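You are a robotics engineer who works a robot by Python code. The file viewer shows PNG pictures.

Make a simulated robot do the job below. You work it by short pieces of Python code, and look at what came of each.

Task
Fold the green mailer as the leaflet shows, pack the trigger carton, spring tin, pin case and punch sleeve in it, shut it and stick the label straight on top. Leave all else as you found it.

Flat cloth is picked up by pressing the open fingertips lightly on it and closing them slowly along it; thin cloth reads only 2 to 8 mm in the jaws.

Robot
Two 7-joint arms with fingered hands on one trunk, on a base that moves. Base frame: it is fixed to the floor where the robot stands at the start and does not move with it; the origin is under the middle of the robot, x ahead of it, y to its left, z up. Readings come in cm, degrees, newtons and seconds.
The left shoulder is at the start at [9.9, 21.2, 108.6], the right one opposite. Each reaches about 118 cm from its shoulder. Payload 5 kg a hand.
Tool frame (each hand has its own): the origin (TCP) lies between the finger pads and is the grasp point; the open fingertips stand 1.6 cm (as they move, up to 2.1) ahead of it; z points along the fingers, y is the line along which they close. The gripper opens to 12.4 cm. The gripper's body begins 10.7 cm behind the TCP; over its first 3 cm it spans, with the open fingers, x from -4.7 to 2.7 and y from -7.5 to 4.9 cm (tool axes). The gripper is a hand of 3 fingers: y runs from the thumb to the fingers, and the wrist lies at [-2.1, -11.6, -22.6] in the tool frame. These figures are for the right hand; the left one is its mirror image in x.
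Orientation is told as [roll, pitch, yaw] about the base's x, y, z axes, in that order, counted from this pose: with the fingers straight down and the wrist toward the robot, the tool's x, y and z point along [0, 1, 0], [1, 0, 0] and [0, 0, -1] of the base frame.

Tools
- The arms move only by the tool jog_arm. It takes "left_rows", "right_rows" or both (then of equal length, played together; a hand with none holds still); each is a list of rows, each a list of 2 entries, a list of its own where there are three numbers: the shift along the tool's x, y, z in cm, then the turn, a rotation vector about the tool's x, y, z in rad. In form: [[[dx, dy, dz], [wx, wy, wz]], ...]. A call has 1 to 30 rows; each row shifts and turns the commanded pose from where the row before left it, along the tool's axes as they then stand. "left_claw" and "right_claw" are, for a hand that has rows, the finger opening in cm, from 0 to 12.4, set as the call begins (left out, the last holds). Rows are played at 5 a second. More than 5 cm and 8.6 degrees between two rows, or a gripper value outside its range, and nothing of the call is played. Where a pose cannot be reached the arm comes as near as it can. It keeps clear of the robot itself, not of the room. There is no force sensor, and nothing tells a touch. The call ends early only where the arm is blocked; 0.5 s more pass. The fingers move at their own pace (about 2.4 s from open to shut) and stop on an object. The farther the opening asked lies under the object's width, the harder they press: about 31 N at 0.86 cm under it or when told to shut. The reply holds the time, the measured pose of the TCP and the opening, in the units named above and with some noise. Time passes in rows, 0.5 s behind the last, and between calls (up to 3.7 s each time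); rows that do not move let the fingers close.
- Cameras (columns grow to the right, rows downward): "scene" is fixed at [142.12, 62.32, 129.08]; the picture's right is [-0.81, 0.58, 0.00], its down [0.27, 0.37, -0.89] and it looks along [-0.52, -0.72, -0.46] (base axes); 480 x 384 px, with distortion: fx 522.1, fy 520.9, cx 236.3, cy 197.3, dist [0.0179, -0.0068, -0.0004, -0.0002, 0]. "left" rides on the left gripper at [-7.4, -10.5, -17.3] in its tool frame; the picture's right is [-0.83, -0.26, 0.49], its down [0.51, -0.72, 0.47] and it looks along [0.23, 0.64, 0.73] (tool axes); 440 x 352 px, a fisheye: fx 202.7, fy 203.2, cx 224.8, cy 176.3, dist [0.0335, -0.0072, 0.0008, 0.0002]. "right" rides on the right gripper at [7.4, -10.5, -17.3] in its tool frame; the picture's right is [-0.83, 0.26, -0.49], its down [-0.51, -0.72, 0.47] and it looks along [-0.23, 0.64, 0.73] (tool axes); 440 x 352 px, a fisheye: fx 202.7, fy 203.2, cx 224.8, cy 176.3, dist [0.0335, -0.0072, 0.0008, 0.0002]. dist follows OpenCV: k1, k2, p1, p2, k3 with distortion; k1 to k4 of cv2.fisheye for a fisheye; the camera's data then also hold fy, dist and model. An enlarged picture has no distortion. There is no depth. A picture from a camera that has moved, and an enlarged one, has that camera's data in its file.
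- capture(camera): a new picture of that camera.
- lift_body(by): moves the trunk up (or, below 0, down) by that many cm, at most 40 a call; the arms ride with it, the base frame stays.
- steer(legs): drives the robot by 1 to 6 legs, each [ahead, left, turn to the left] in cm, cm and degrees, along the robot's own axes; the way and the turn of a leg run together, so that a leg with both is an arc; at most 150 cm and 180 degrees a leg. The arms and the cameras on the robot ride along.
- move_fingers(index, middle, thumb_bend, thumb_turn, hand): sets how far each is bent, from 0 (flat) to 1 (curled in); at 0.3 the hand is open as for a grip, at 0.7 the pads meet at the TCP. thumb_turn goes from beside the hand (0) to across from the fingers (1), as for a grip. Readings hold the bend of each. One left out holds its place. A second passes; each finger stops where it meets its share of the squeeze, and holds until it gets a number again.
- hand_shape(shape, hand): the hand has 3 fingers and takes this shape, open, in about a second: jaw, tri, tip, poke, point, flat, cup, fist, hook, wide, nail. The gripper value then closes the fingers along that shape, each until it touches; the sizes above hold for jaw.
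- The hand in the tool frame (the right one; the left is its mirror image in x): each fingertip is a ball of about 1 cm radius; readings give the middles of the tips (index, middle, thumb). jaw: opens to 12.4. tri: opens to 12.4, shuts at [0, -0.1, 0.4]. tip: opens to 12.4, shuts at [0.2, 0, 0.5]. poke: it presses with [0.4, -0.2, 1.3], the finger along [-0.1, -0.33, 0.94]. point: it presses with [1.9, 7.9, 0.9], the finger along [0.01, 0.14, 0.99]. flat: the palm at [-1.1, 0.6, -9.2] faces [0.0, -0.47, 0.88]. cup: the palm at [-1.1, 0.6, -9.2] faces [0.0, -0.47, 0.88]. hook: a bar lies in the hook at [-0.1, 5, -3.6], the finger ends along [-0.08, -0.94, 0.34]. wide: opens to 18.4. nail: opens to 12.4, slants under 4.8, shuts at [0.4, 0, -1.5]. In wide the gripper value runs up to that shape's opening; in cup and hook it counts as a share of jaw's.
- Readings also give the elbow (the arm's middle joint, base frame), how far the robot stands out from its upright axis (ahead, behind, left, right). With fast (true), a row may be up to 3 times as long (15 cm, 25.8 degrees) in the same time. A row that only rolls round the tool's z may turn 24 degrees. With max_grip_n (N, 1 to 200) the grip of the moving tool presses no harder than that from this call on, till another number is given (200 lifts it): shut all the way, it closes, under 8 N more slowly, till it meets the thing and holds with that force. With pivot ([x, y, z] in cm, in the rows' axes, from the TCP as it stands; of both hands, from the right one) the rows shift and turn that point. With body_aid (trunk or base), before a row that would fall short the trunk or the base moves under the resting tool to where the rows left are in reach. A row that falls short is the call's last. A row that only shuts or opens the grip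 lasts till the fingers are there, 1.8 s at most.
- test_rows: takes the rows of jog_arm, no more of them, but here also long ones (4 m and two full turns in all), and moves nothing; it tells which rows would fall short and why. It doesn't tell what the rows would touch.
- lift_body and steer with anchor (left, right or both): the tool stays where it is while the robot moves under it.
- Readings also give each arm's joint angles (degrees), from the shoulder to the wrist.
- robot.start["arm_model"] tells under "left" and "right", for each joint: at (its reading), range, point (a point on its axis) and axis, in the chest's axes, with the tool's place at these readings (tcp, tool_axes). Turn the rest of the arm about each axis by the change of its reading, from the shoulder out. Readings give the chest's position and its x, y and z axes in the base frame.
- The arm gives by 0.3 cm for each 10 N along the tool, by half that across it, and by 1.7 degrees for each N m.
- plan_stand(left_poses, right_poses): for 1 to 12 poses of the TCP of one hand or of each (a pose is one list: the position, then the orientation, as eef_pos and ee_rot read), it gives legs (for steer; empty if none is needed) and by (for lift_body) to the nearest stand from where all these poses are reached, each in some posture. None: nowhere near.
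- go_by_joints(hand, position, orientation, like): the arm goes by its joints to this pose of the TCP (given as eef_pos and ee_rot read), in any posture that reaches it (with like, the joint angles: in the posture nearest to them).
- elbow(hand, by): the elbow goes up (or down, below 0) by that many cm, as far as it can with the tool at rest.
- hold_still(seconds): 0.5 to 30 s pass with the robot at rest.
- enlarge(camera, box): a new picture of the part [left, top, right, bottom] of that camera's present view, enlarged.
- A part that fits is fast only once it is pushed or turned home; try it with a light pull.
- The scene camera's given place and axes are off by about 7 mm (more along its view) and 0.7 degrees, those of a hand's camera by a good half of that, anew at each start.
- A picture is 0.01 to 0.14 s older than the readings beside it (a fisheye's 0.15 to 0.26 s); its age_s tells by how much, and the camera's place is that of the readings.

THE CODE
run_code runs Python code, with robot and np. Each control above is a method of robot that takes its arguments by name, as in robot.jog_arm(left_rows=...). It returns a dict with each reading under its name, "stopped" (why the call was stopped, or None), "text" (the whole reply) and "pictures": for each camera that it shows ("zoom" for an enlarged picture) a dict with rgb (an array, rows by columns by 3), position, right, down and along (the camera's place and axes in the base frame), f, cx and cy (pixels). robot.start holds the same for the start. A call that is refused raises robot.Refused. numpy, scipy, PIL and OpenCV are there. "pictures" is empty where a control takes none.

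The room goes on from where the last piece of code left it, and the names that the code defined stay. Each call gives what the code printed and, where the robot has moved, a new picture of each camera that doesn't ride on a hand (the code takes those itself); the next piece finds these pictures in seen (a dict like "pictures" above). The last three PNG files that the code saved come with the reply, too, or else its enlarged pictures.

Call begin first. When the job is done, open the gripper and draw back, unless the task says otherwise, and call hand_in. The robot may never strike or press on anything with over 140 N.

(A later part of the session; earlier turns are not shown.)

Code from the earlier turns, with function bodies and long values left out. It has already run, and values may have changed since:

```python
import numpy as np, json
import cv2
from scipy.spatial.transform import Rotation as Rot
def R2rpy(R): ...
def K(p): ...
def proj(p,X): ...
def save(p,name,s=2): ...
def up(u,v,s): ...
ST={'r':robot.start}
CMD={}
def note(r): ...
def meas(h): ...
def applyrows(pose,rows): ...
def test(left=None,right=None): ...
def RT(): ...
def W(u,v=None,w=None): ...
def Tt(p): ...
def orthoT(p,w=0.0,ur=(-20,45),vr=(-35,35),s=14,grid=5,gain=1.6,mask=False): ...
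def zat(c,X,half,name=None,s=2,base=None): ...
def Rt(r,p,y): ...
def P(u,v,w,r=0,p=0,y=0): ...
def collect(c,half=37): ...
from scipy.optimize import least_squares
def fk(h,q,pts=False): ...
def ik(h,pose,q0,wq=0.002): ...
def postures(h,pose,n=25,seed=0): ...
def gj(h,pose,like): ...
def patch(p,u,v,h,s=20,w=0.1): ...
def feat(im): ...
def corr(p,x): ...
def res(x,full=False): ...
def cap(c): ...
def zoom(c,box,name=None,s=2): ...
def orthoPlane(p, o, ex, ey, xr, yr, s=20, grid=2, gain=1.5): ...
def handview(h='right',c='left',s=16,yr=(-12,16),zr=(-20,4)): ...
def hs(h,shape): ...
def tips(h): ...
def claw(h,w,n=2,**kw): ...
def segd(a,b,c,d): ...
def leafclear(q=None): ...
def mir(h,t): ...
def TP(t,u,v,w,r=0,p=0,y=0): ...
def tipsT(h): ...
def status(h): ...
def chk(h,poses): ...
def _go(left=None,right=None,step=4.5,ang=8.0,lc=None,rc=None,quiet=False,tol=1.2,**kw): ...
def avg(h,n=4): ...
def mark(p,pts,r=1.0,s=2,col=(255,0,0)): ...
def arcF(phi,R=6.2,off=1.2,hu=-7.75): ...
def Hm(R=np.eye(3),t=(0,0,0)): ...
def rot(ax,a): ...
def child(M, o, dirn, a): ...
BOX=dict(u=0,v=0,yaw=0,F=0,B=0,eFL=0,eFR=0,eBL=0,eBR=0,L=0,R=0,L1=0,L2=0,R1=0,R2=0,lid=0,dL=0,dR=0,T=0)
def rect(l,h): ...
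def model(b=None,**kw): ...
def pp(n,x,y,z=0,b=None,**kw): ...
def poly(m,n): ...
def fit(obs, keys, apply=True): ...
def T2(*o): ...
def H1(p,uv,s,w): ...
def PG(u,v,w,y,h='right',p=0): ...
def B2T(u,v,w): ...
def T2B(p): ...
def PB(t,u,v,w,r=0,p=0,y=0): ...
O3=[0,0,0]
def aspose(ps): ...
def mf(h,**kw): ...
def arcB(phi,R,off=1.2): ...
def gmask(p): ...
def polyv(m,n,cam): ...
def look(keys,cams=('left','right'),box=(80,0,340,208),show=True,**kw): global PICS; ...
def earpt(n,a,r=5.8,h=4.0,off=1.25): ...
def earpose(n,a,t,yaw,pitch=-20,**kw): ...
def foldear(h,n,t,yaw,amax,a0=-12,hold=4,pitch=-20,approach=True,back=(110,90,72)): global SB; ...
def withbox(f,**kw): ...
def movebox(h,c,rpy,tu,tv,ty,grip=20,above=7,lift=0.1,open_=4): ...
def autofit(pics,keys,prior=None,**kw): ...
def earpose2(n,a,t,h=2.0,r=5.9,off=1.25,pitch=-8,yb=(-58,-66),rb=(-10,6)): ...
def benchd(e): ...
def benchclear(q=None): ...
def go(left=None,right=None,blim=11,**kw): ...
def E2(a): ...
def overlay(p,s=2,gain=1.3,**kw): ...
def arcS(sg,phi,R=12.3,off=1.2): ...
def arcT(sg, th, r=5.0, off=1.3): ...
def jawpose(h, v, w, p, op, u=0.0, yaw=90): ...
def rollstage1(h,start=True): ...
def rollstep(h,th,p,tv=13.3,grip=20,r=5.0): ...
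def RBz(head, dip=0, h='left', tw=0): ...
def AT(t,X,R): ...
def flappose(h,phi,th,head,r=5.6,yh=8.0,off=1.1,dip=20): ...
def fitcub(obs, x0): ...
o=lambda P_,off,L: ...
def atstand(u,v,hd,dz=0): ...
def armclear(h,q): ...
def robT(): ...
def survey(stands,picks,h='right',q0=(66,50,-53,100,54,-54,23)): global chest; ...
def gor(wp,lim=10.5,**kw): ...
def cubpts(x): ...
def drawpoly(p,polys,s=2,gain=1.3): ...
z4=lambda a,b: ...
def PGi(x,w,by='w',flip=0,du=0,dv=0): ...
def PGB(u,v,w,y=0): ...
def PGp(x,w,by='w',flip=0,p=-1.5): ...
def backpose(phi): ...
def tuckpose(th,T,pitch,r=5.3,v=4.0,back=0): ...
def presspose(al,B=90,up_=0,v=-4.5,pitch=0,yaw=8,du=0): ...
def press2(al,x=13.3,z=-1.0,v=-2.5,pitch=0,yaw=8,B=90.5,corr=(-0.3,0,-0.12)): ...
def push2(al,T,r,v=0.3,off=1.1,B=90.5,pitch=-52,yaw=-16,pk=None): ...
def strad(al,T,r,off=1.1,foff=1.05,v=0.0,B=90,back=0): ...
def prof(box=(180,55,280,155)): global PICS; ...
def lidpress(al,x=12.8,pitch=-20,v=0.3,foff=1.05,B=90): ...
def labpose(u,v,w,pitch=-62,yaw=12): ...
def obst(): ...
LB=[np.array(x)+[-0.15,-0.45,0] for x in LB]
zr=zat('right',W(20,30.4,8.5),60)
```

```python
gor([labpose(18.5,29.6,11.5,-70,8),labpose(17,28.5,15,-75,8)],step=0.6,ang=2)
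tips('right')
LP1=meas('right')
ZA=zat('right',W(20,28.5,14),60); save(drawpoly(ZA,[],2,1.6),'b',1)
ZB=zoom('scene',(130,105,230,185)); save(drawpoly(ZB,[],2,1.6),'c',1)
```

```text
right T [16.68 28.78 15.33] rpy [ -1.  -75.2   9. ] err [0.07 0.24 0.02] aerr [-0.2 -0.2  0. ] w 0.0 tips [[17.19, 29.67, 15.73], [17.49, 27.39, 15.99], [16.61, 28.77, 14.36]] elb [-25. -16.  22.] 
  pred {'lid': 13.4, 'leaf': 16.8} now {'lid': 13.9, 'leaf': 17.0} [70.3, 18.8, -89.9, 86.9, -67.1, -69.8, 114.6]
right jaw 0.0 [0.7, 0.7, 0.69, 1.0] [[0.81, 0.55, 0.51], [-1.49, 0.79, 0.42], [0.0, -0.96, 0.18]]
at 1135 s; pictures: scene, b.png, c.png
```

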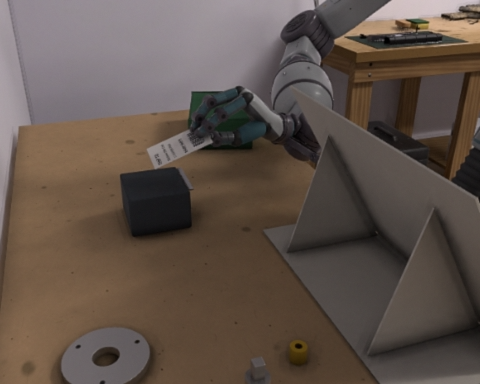

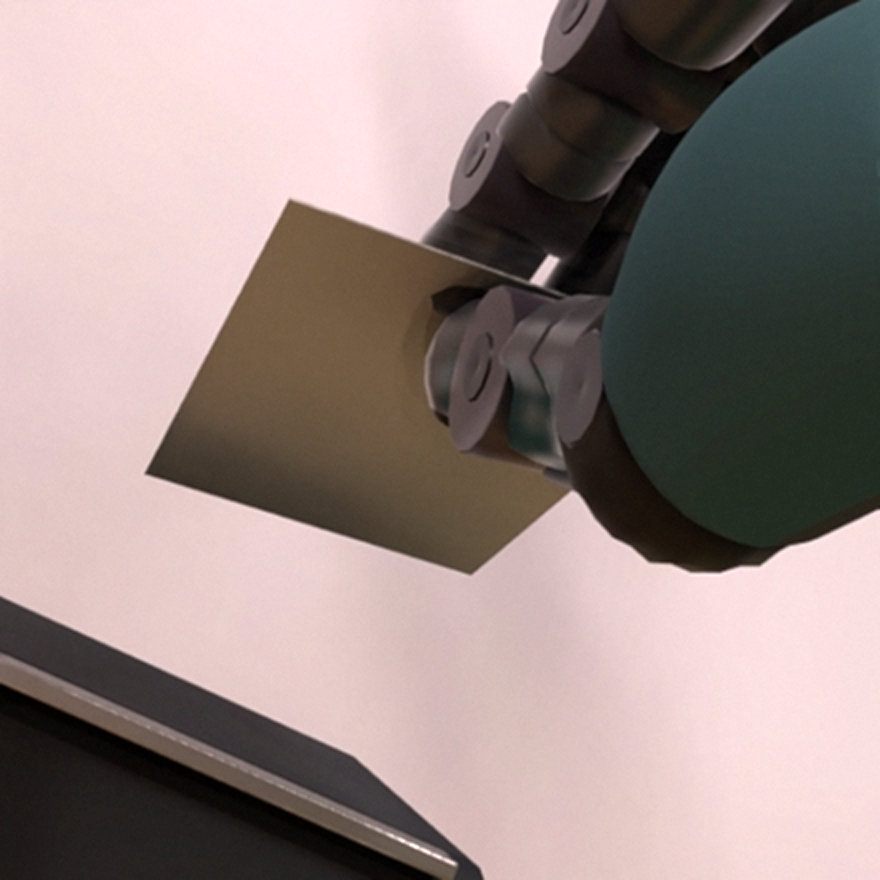

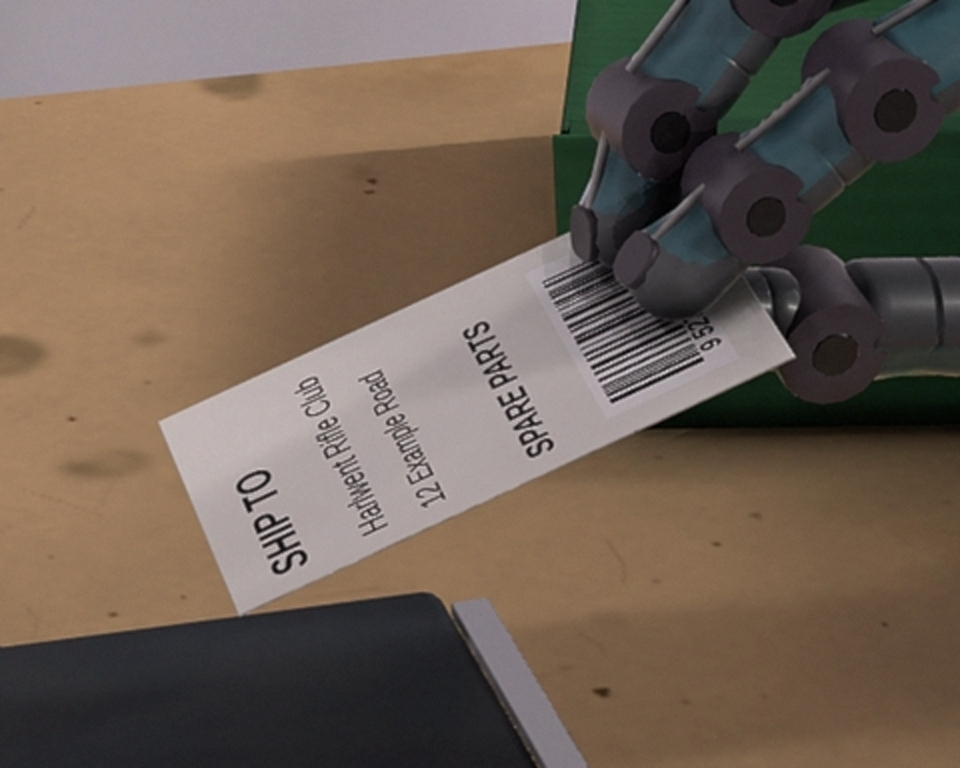

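```python
LC={'FL':(5.71,3.83,0),'FR':(5.71,-3.83,0),'NL':(-5.71,3.83,0),'NR':(-5.71,-3.83,0)}
def fitlab(obs,x0):
    def pose(x): return x[:3],Rot.from_euler('xyz',x[3:6],degrees=True).as_matrix()
    def f(x):
        c,R=pose(x); return np.concatenate([(proj(p,W(*(c+R@np.array(LC[k]))))-np.array(up(*uv,s)))*np.linalg.norm(W(*c)-np.array(p['position']))/p['f'] for p,uv,s,k in obs])
    r=least_squares(f,x0); print('label',r.x.round(2),'rms cm',np.sqrt(np.mean(r.fun**2)).round(3)); return pose(r.x)
c,Rl=fitlab([(ZA,(290,199),2,'NL'),(ZA,(146,472),2,'FL'),(ZA,(471,575),2,'FR'),(ZB,(159,422),2,'FR'),(ZB,(241,613),2,'FL'),(ZB,(795,356),2,'NL')],[21,28,14,0,18,0])
def inhand(c,Rl,hp): return hp[1].T@(W(*c)-hp[0]), hp[1].T@RT()@Rl
LH=inhand(c,Rl,LP1); print(LH[0].round(2),LH[1].round(3))
def handfor(cB,tilt,yaw=0,roll=0):
    Rl=RT()@Rot.from_euler('xyz',[roll,tilt,yaw+BOX['yaw']],degrees=True).as_matrix()
    R=Rl@LH[1].T; return (W(*B2T(*cB))-R@LH[0],R)
ps=handfor((0,0,9.6),14); print(T2B(Tt(ps[0])).round(2),R2rpy(RT().T@ps[1]).round(1))
for n,t in (('wrist',(-2.1,-11.6,-22.6)),('cam',(7.4,-10.5,-17.3)),('thumbtip',(0,-1,0.25)),('thumbjoint',(0,-2,-2.1))): print(n,T2B(Tt(ps[0]+ps[1]@np.array(t))).round(1),Tt(ps[0]+ps[1]@np.array(t)).round(1))
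```

```text
label [21.   28.97 13.35 -7.68 19.41 -1.45] rms cm 0.066
[-0.41 -0.82  4.67] [[-0.15  0.98  0.07]
 [-0.08 -0.09  0.99]
 [ 0.98  0.15  0.1 ]]
[-4.49 -0.35 11.12] [ 36.9 -79.6 -44.4]
wrist [-28.2  -4.7   2.7] [-26.8  -7.3   2.7]
cam [-24.1   5.3   4.1] [-20.2   1.3   4.1]
thumbtip [-4.4 -0.2 10.1] [-2.7 -9.3 10.1]
thumbjoint [-6.9 -0.5  9.5] [-5.2 -8.9  9.5]
at 1135 s; pictures: none, as the robot has not moved
```

```python
hov=handfor((0.15,0,14),15)
path=[labpose(10,25,16.5,-75,6),labpose(0,17,17,-76,2),handfor((-1,12,15),15),hov]
q=np.array(ST['r']['right_joint angles'])
for ps in path+[handfor((0.15,0,9.7),15)]:
    q,e=ik('right',ps,q); print('%.1f'%e,q.round(),Tt(fk('right',q,True)[2][3]).round(),{k:float(v) for k,v in armclear('right',q).items()},round(benchclear(q)))
go(right=path,step=2,ang=4)
print(ST['r']['right_joint angles'])
```

```text
0.0 [ 67.  26. -90. 100. -67. -75. 108.] [-28. -21.  22.] {'lid': 17.7, 'leaf': 18.7} 43
0.0 [ 62.  36. -92. 115. -73. -84. 103.] [-34. -28.  22.] {'lid': 15.5, 'leaf': 24.7} 34
0.0 [ 59.  46. -90. 114. -76. -92. 115.] [-39. -34.  24.] {'lid': 7.2, 'leaf': 38.8} 28
0.0 [ 58.  58. -91. 115. -78. -91. 127.] [-45. -41.  29.] {'lid': 5.9, 'leaf': 50.6} 25
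0.0 [ 56.  56. -92. 109. -79. -92. 130.] [-45. -40.  27.] {'lid': 1.8, 'leaf': 50.2} 24
right T [-2.75 -9.04 15.73] rpy [ 33.  -78.9 -40.7] err [-0.08  0.41  0.13] aerr [-0.3  0.  -0.2] w 0.09 tips [[-2.05, -8.38, 16.27], [-2.43, -10.66, 16.28], [-2.71, -8.94, 14.76]] elb [-46. -41.  29.] 
[56.9, 58.2, -89.7, 115.1, -77.8, -90.4, 125.6]
at 1140 s; pictures: scene
```

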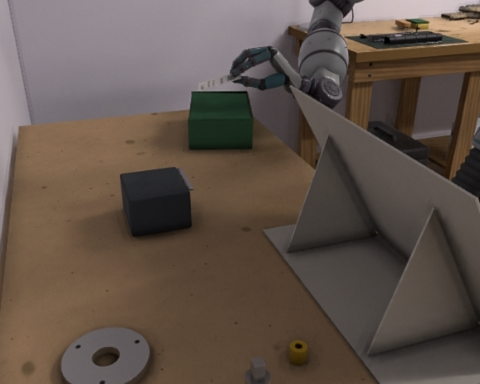

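```python
hs('left','poke')
lp=[P(12,25,42,0,-35,-35),PB(O3,9,14,26,0,-10,-55),PB(O3,8,7,17,0,0,-65)]
chk('left',lp+[PB(O3,4.7,0,9.5,0,0,-65)])
go(left=lp,step=3.5); tips('left')
pl=cap('left'); save(pl,'a',2)
ZL=zat('left',W(*B2T(0,0,9)),75,base=pl); save(drawpoly(ZL,[],2.4,1.6),'b',1)
ZS=zoom('scene',(180,70,280,150)); save(drawpoly(ZS,[],2.4,1.8),'c',1)
```

```text
left e 0.0 [113.  58. -91. 119.  37. -34.  61.] margin 25.0 elb [-27.  78.  53.] 21.6
left e 0.0 [ 99.  23. -81.  83.  88. -47. -10.] margin 46.0 elb [-12.  54.  44.] 18.2
left e 0.0 [ 97.  11. -85.  72.  90. -53. -21.] margin 34.0 elb [-11.  44.  41.] 17.4
left e 0.0 [ 92.   6. -89.  72.  83. -48. -15.] margin 29.0 elb [-12.  40.  38.] 17.5
left T [11.   -5.8  17.16] rpy [  0.2  -0.1 -80.4] err [-0.16 -0.14  0.16] aerr [-0.1 -0.2  0.1] w 0.0 tips [[10.96, -6.82, 16.52], [12.18, -5.19, 22.86], [6.71, -11.05, 20.91]] elb [-10.  44.  50.] leaf 21.8
left poke 0.0 [0.64, 0.93, 0.0, 0.09] [[-0.22, 1.0, 0.64], [1.28, -0.4, -5.7], [-5.1, 4.47, -3.76]]
at 1147 s; pictures: scene, a.png, b.png, c.png
```

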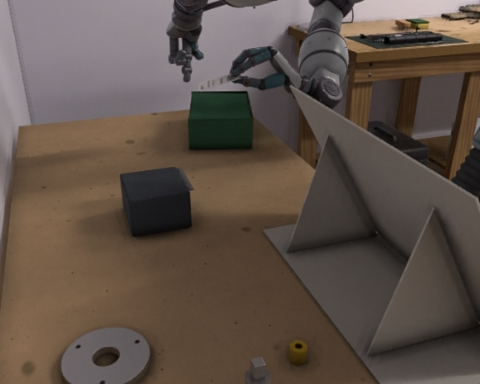

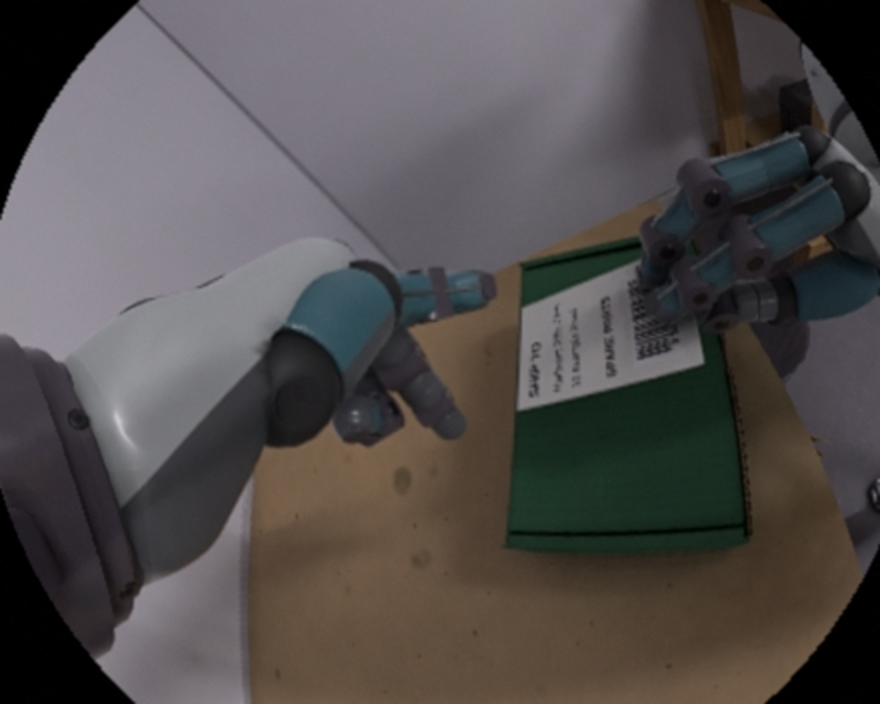

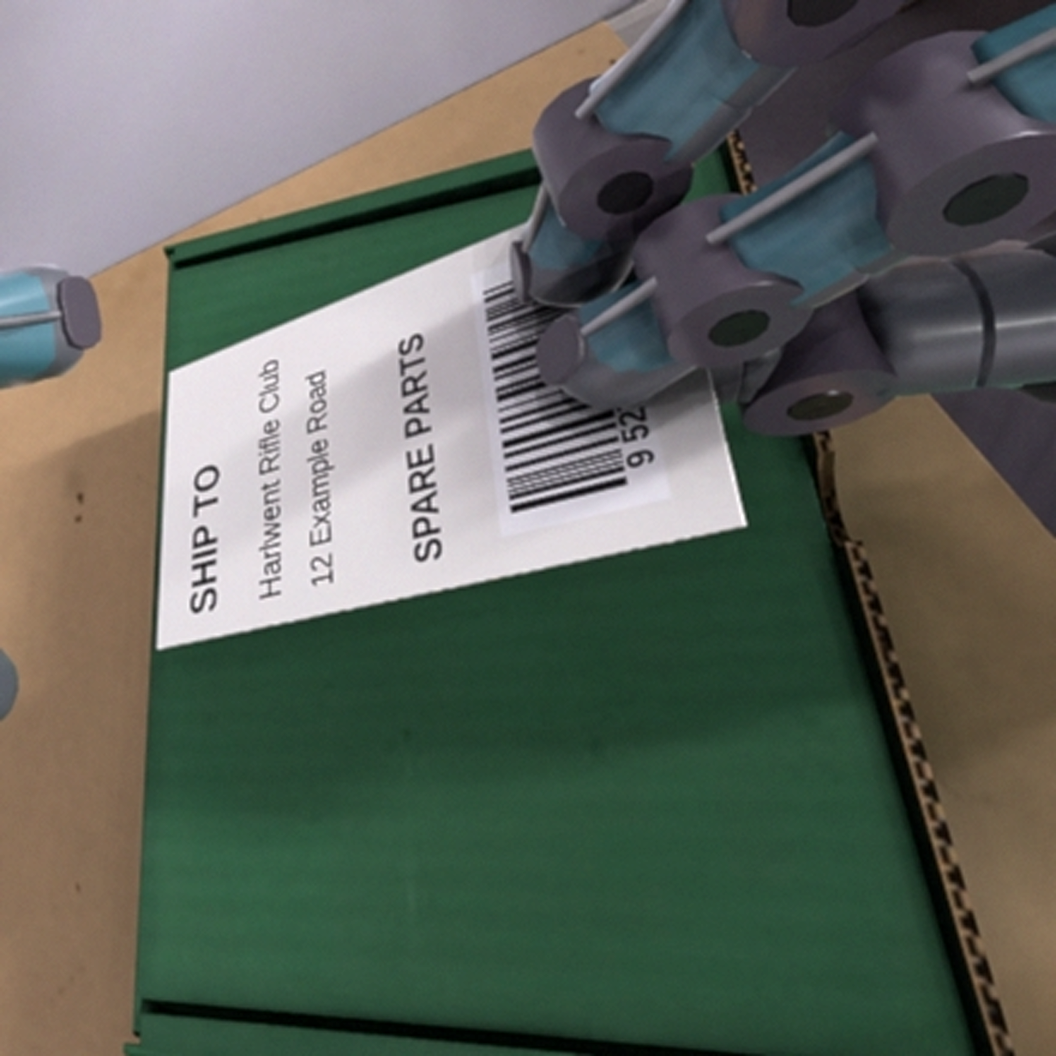

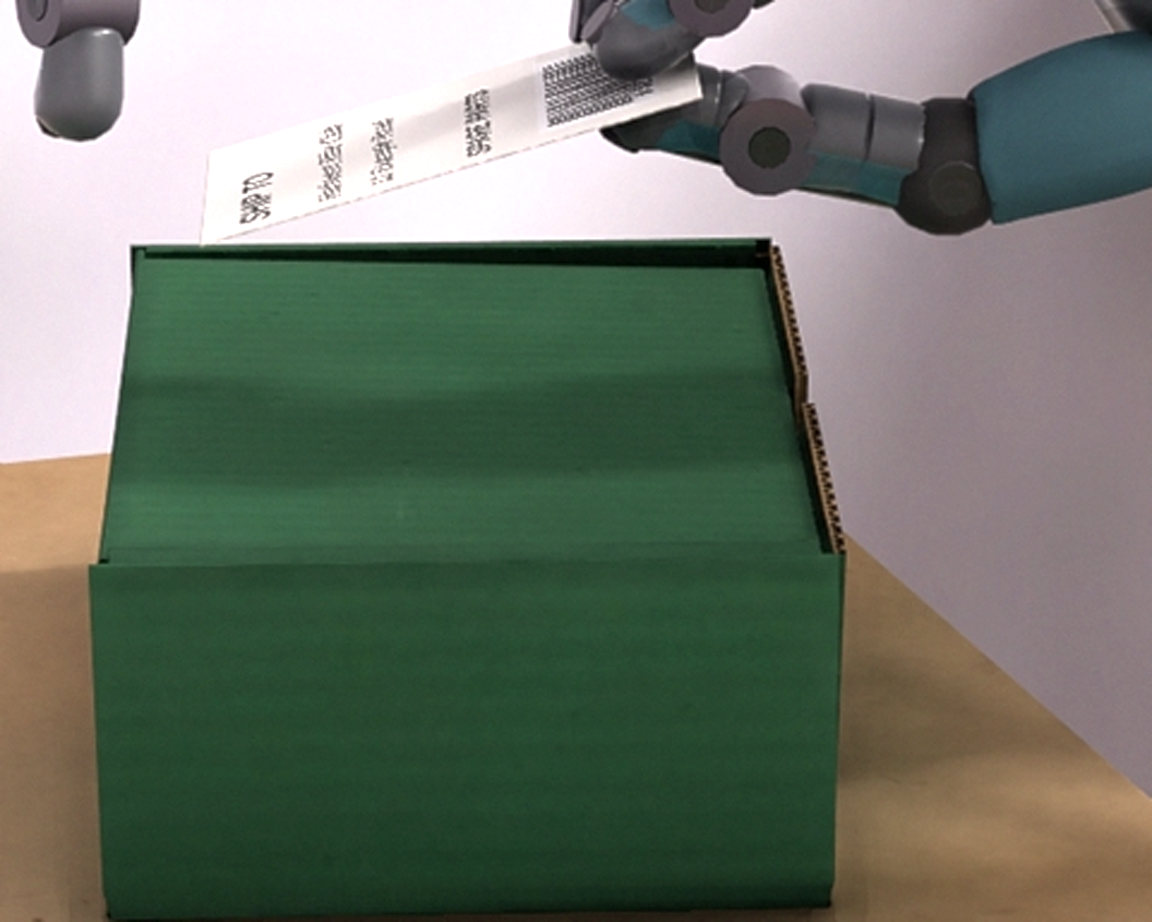

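```python
def fitbox(obs,x0=None):
    def f(x):
        Rz=rot([0,0,1],x[2]); out=[]
        for p,uv,s,(a,b) in obs:
            X=W(*(np.array([x[0],x[1],0])+Rz@np.array([a*7.9,b*12.05,x[3]])))
            out.append((proj(p,X)-np.array(up(*uv,s)))*np.linalg.norm(X-np.array(p['position']))/p['f'])
        return np.concatenate(out)
    r=least_squares(f,x0 or [BOX['u'],BOX['v'],BOX['yaw'],8.25]); print('box',r.x.round(2),'res',r.fun.round(2)); return r.x
bx=fitbox([(ZL,(165,248),2.4,(1,-1)),(ZL,(124,1046),2.4,(1,1)),(pl,(748,541),2,(-1,1)),(ZS,(132,245),2.4,(1,-1)),(ZS,(771,238),2.4,(-1,-1)),(ZS,(90,566),2.4,(1,1)),(ZS,(839,554),2.4,(-1,1))])
BOX.update(u=bx[0],v=bx[1],yaw=bx[2])
c,Rl=fitlab([(ZL,(170,372),2.4,'FR'),(ZL,(158,649),2.4,'FL'),(ZL,(746,525),2.4,'NL'),(ZS,(209,152),2.4,'FR'),(ZS,(201,244),2.4,'FL'),(ZS,(702,99),2.4,'NL')],[1.7,-10,14,0,15,-15])
print('label in box frame',T2B(c).round(2),[T2B(c+Rl@np.array(v)).round(2).tolist() for v in LC.values()])
LH2=inhand(c,Rl,CMD['right']); print(LH2[0].round(2),LH2[1].round(3))
hs('left','poke'); note(robot.hold_still(seconds=2)); tips('left')
```

```text
box [  1.5  -10.1  -16.12   8.07] res [-0.09  0.14 -0.15 -0.04  0.13 -0.08  0.06  0.04  0.11  0.01 -0.01 -0.01 -0.02  0.01]
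label [  1.74  -9.71  14.25  -0.18  15.98 -16.29] rms cm 0.044
label in box frame [ 0.12  0.44 14.25] [[5.62, 4.25, 12.66], [5.6, -3.41, 12.69], [-5.36, 4.29, 15.81], [-5.38, -3.37, 15.83]]
[ 0.21 -0.65  4.57] [[-0.17  0.98  0.07]
 [-0.1  -0.09  0.99]
 [ 0.98  0.16  0.11]]
left poke 0.0 [0.64, 0.93, 0.0, 0.1] [[-0.33, 1.06, 0.58], [1.28, -0.4, -5.7], [-5.05, 4.52, -3.65]]
at 1150 s; pictures: scene
```

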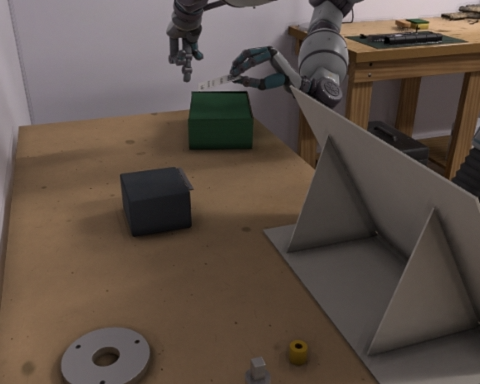

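```python
LH=LH2
mf('left',index=0.64,middle=0.93,thumb_bend=0.0,thumb_turn=0.1) if False else None
r=note(robot.move_fingers(hand='left',index=0.62,middle=0.9,thumb_bend=0.0,thumb_turn=0.1)); tips('left')
go(right=[handfor((0.2,0,11.5),15),handfor((0.2,0,9.85),15)],step=0.7,ang=2)
pl=cap('left'); ZL=zat('left',W(*B2T(0,1,9)),80,base=pl); save(drawpoly(ZL,[],2.4,1.6),'b',1)
ZS=zoom('scene',(180,75,280,155)); save(drawpoly(ZS,[],2.4,1.8),'c',1)
ZR=zat('right',W(*B2T(-3,0,9)),55); save(drawpoly(ZR,[],2,1.6),'a',1)
```

```text
left fingers 17.75 [0.44, 0.9, 0.0, 0.14] [[-0.93, 4.4, 0.97], [1.33, -1.74, -4.73], [-12.95, -6.58, -9.48]]
right T [-2.84 -9.57 11.33] rpy [ 38.3 -79.6 -45.8] err [-0.1   0.33  0.21] aerr [ 0.  -0.2 -0.2] w 0.11 tips [[-2.23, -8.75, 11.84], [-2.53, -11.19, 11.88], [-2.8, -9.38, 10.31]] elb [-45. -39.  27.]
at 1154 s; pictures: scene, b.png, c.png, a.png
```

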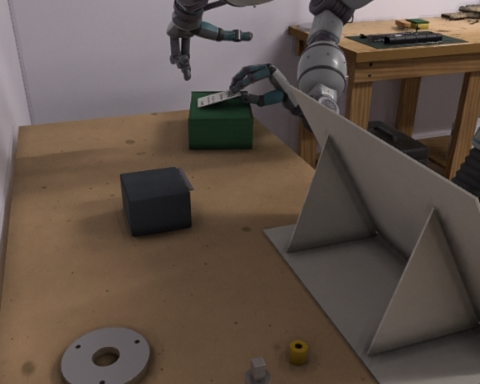

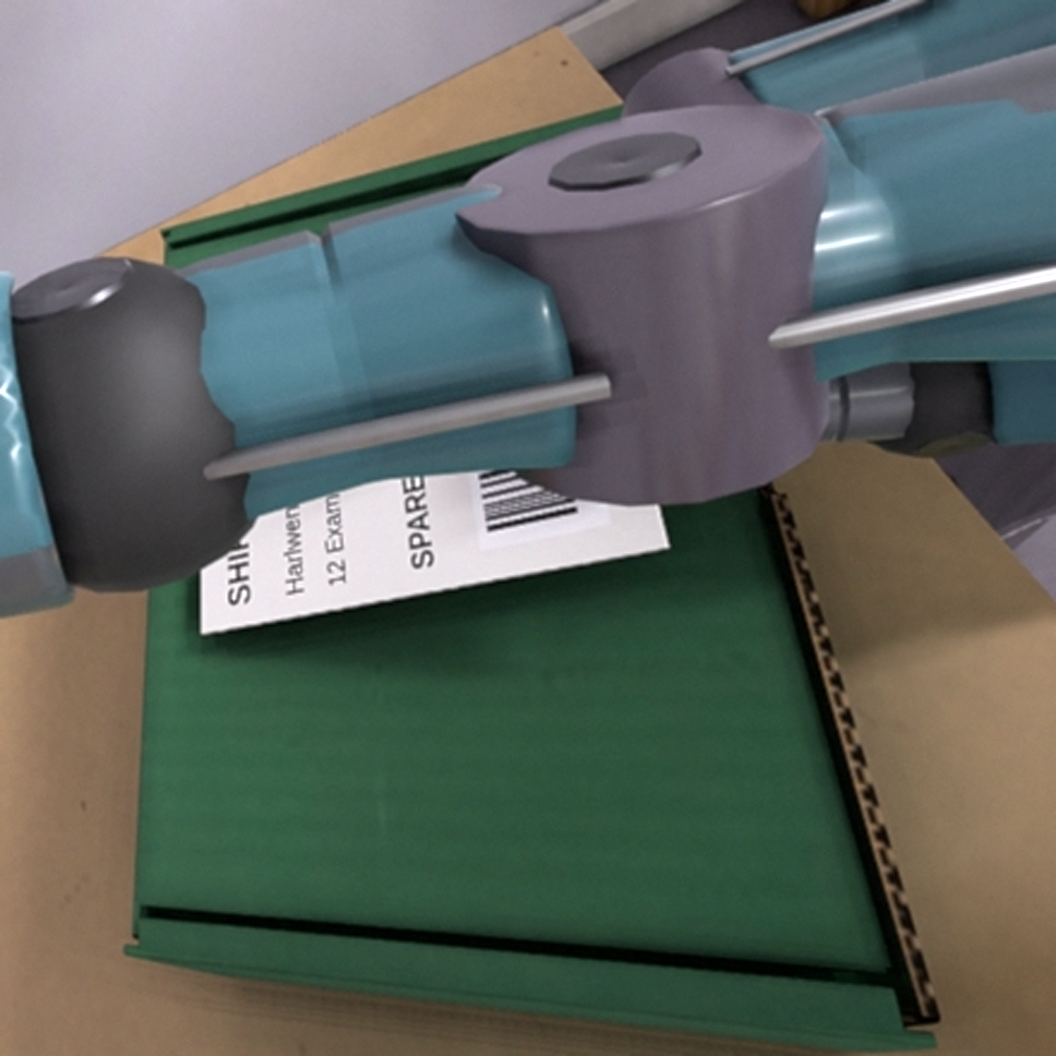

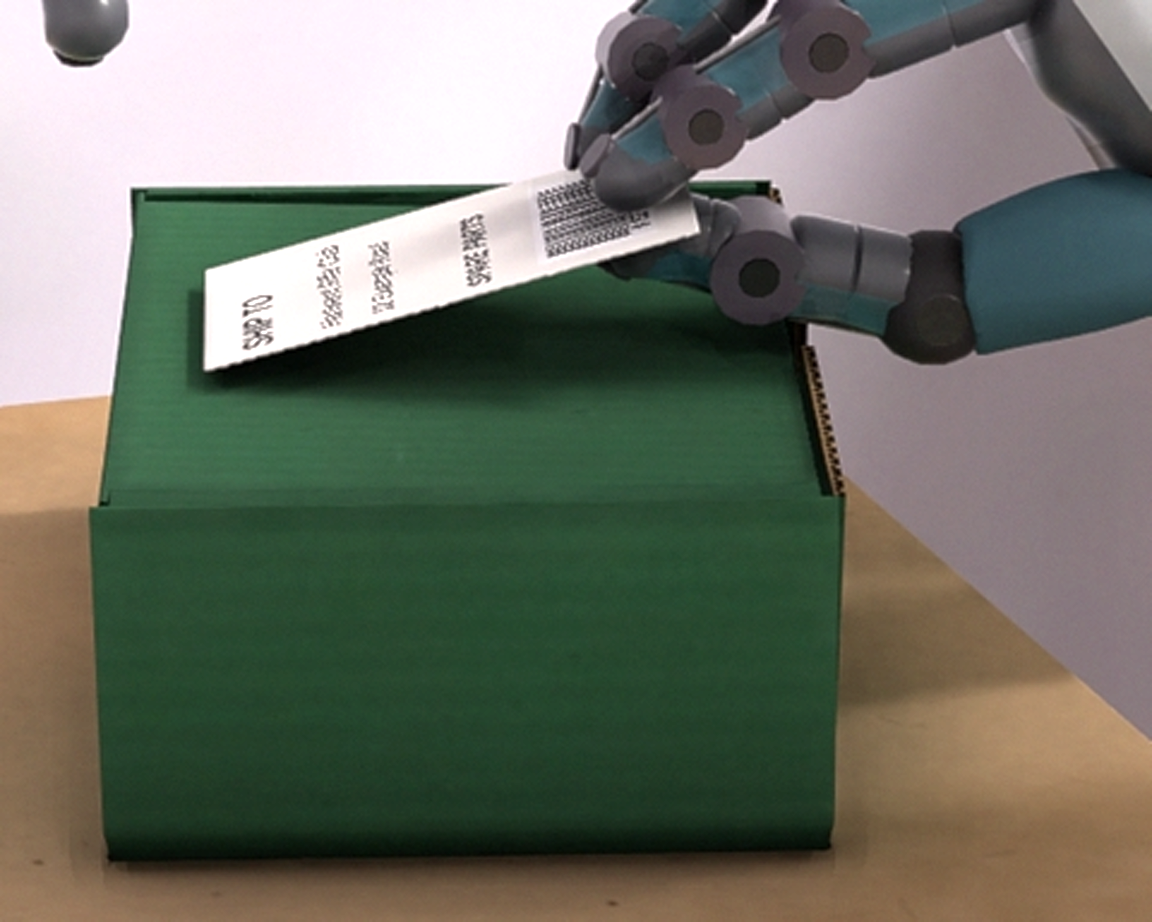

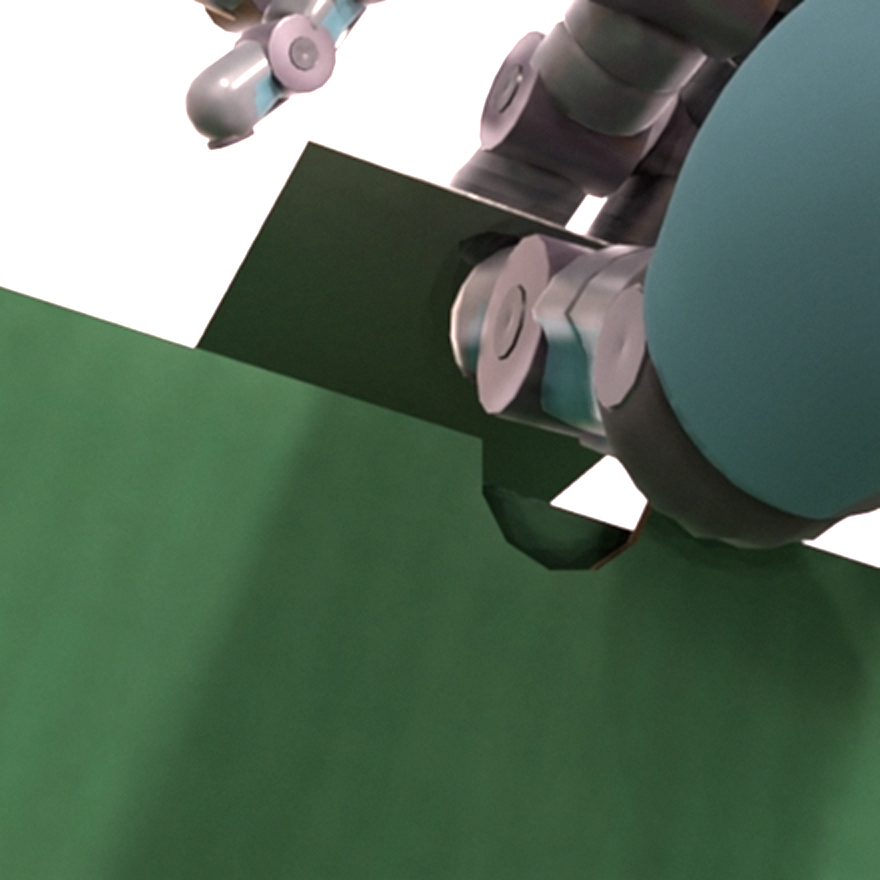

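```python
c,Rl=fitlab([(ZL,(202,634),2.4,'FL'),(ZL,(668,548),2.4,'NL'),(ZS,(205,269),2.4,'FR'),(ZS,(204,372),2.4,'FL'),(ZS,(699,234),2.4,'NL')],[1.7,-10,10,0,15,-15])
print('label in box frame',T2B(c).round(2),[T2B(c+Rl@np.array(v)).round(2).tolist() for v in LC.values()])
go(left=PB(O3,9,8,19,0,0,-65),step=2,quiet=True)
hs('left','jaw'); claw('left',5,5); hs('left','poke'); note(robot.hold_still(seconds=3)); tips('left')
note(robot.hold_still(seconds=2)); tips('left')
save(cap('left'),'a',2)
```

```text
label [  1.87 -10.13   9.97  -0.44  14.92 -15.07] rms cm 0.051
label in box frame [0.36 0.07 9.97] [[5.8, 4.0, 8.47], [5.95, -3.65, 8.52], [-5.24, 3.8, 11.41], [-5.08, -3.86, 11.47]]
left poke 0.0 [0.71, 0.93, 1.0, 1.0] [[-0.56, -0.07, 0.35], [1.23, -0.42, -5.59], [-0.87, -0.63, -4.82]]
left poke 0.0 [0.71, 0.93, 1.0, 1.0] [[-0.56, -0.07, 0.35], [1.23, -0.42, -5.59], [-0.87, -0.63, -4.82]]
at 1165 s; pictures: scene, a.png
```

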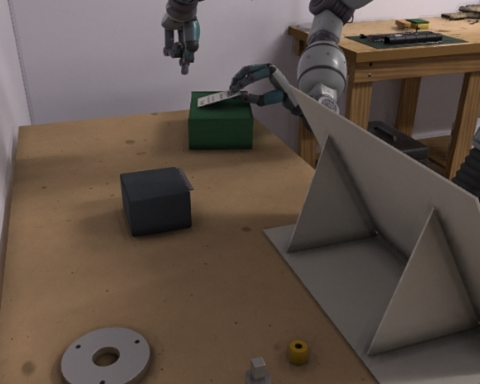

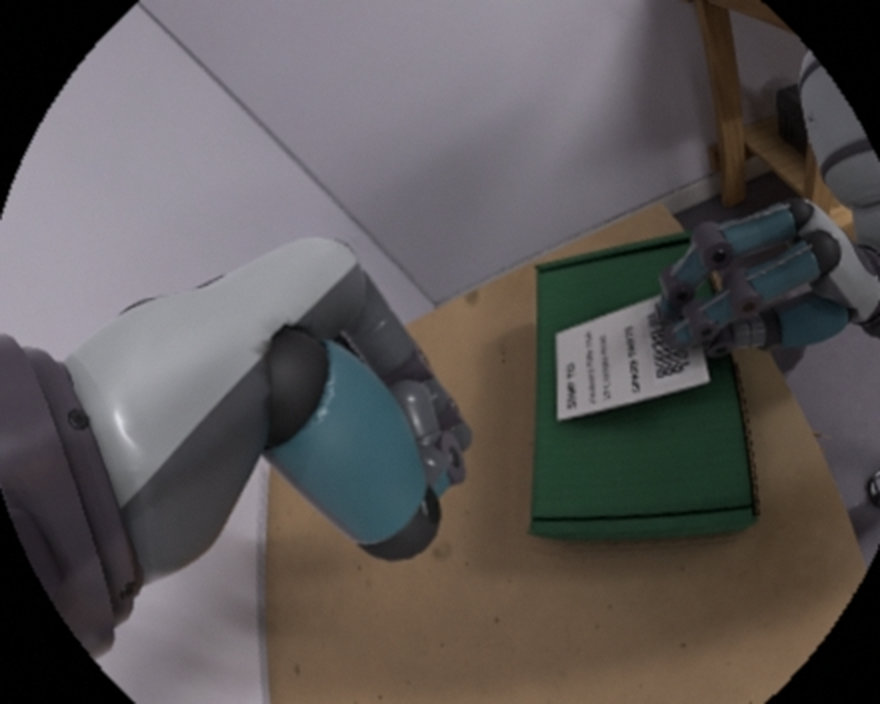

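```python
pl=cap('left'); ZL=zat('left',W(*B2T(0,1,8.5)),82,base=pl); save(drawpoly(ZL,[],2.6,1.7),'b',1)
def orthoB(p,w,ur=(-10,10),vr=(-14,14),s=36,gain=1.7,tilt=0):
    us=ur[1]-np.arange(int((ur[1]-ur[0])*s))/s; vs=vr[1]-np.arange(int((vr[1]-vr[0])*s))/s
    V,U=np.meshgrid(vs,us); a=np.radians(BOX['yaw'])
    X=np.stack([BOX['u']+U*np.cos(a)-V*np.sin(a),BOX['v']+U*np.sin(a)+V*np.cos(a),w+tilt*U],-1).reshape(-1,3)
    uv=proj(p,W(X)).reshape(U.shape+(2,)).astype(np.float32)
    im=np.clip(cv2.remap(p['rgb'],uv[...,0],uv[...,1],cv2.INTER_CUBIC)*gain,0,255).astype(np.uint8)
    for x in np.arange(ur[0],ur[1]+.01,2):
        for y in np.arange(vr[0],vr[1]+.01,2):
            cv2.drawMarker(im,(int(round((vr[1]-y)*s)),int(round((ur[1]-x)*s))),(255,255,0) if x or y else (255,0,0),cv2.MARKER_CROSS,7,1)
    return im
save(orthoB(ZL,8.0),'a',1); save(orthoB(ZL,8.5),'c',1)
```

```text
at 1165 s; pictures: b.png, a.png, c.png
```

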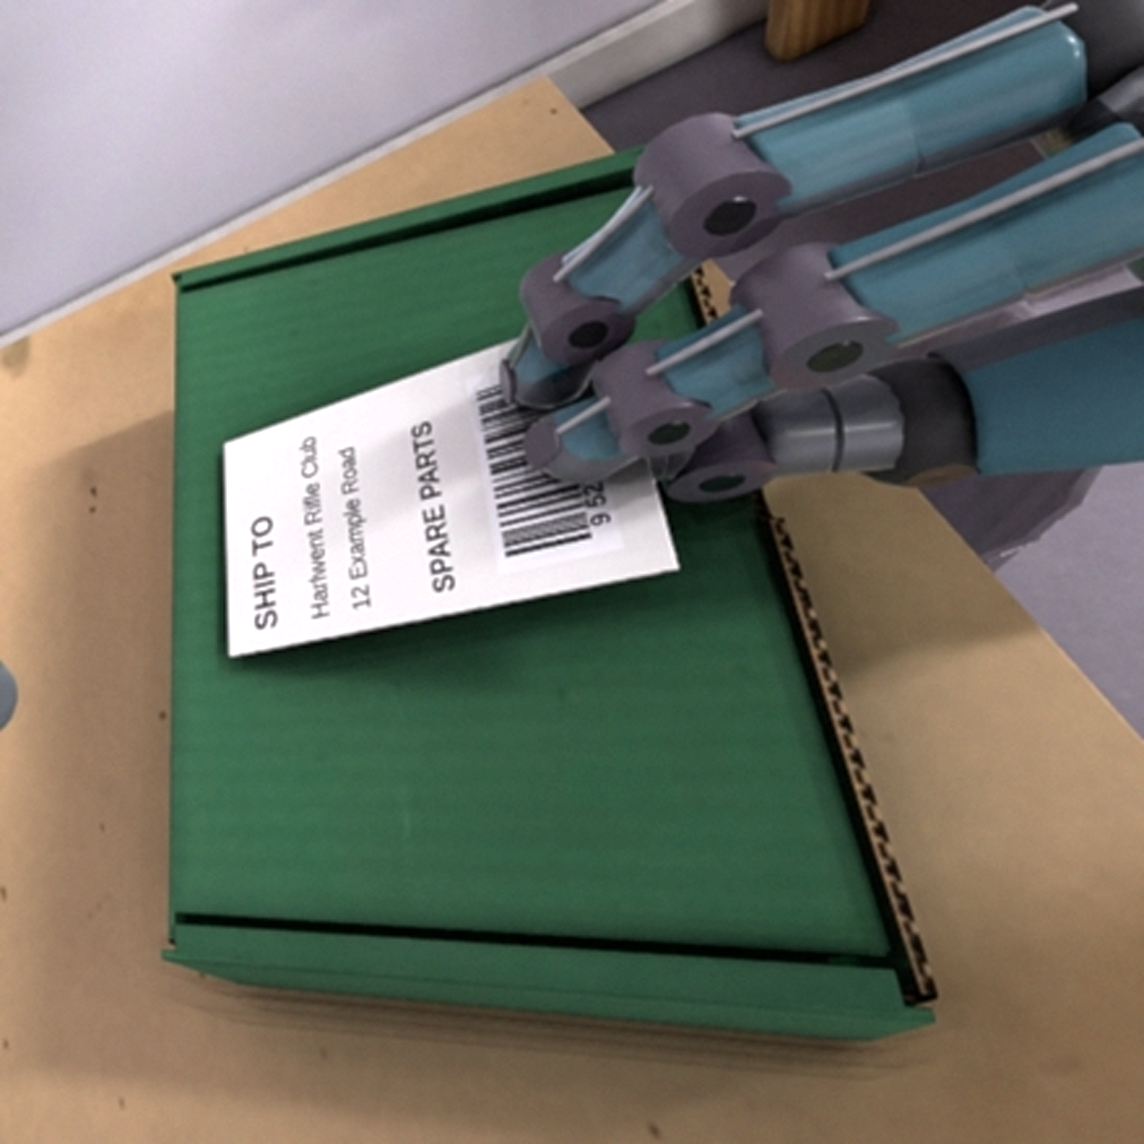

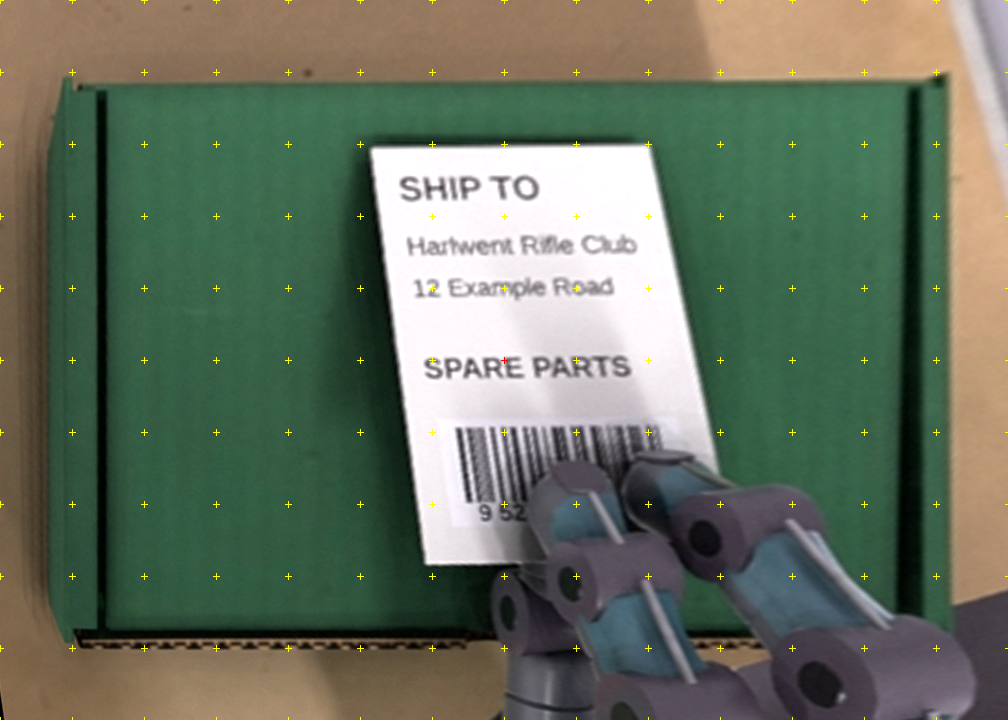

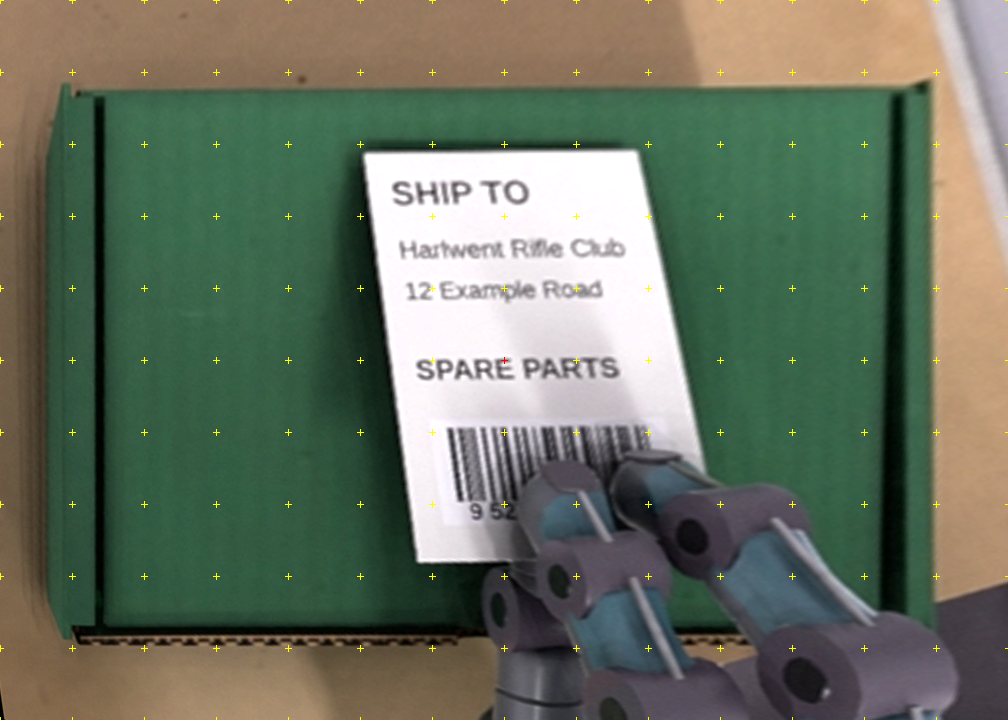

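```python
PK=np.array([-0.56,-0.05,0.36])
def pin(u,v,w,yaw=-65,pitch=0): return PB(PK,u,v,w,0,pitch,yaw)
go(right=[handfor((0.17,0,9.35),15)],step=0.25,ang=2)
go(left=[pin(6,2,14),pin(4.7,0.1,10.3)],step=1.5)
print([T2B(t).round(2).tolist() for t in tipsT('left')][0])
ZS=zoom('scene',(180,75,280,155)); save(drawpoly(ZS,[],2.4,1.8),'c',1)
ZR=zat('right',W(*B2T(-3,0,9)),55); save(drawpoly(ZR,[],2,1.6),'a',1)
save(cap('left'),'b',2)
```

```text
right T [-2.78 -9.43 10.98] rpy [ 37.9 -79.3 -45.4] err [-0.01  0.46  0.36] aerr [ 0.2  0.1 -0.2] w 0.05 tips [[-2.19, -8.77, 11.6], [-2.5, -11.23, 11.53], [-2.73, -9.32, 9.99]] elb [-45. -40.  27.] 
left T [  6.4  -10.89  10.75] rpy [  0.2  -0.2 -81. ] err [-0.21  0.38  0.09] aerr [-0.2 -0.2  0.1] w 0.0 tips [[5.84, -10.91, 10.4], [7.53, -10.27, 16.34], [5.42, -10.39, 15.56]] elb [-10.  40.  47.] leaf 21.7
[4.39, 0.43, 10.4]
at 1168 s; pictures: scene, c.png, a.png, b.png
```

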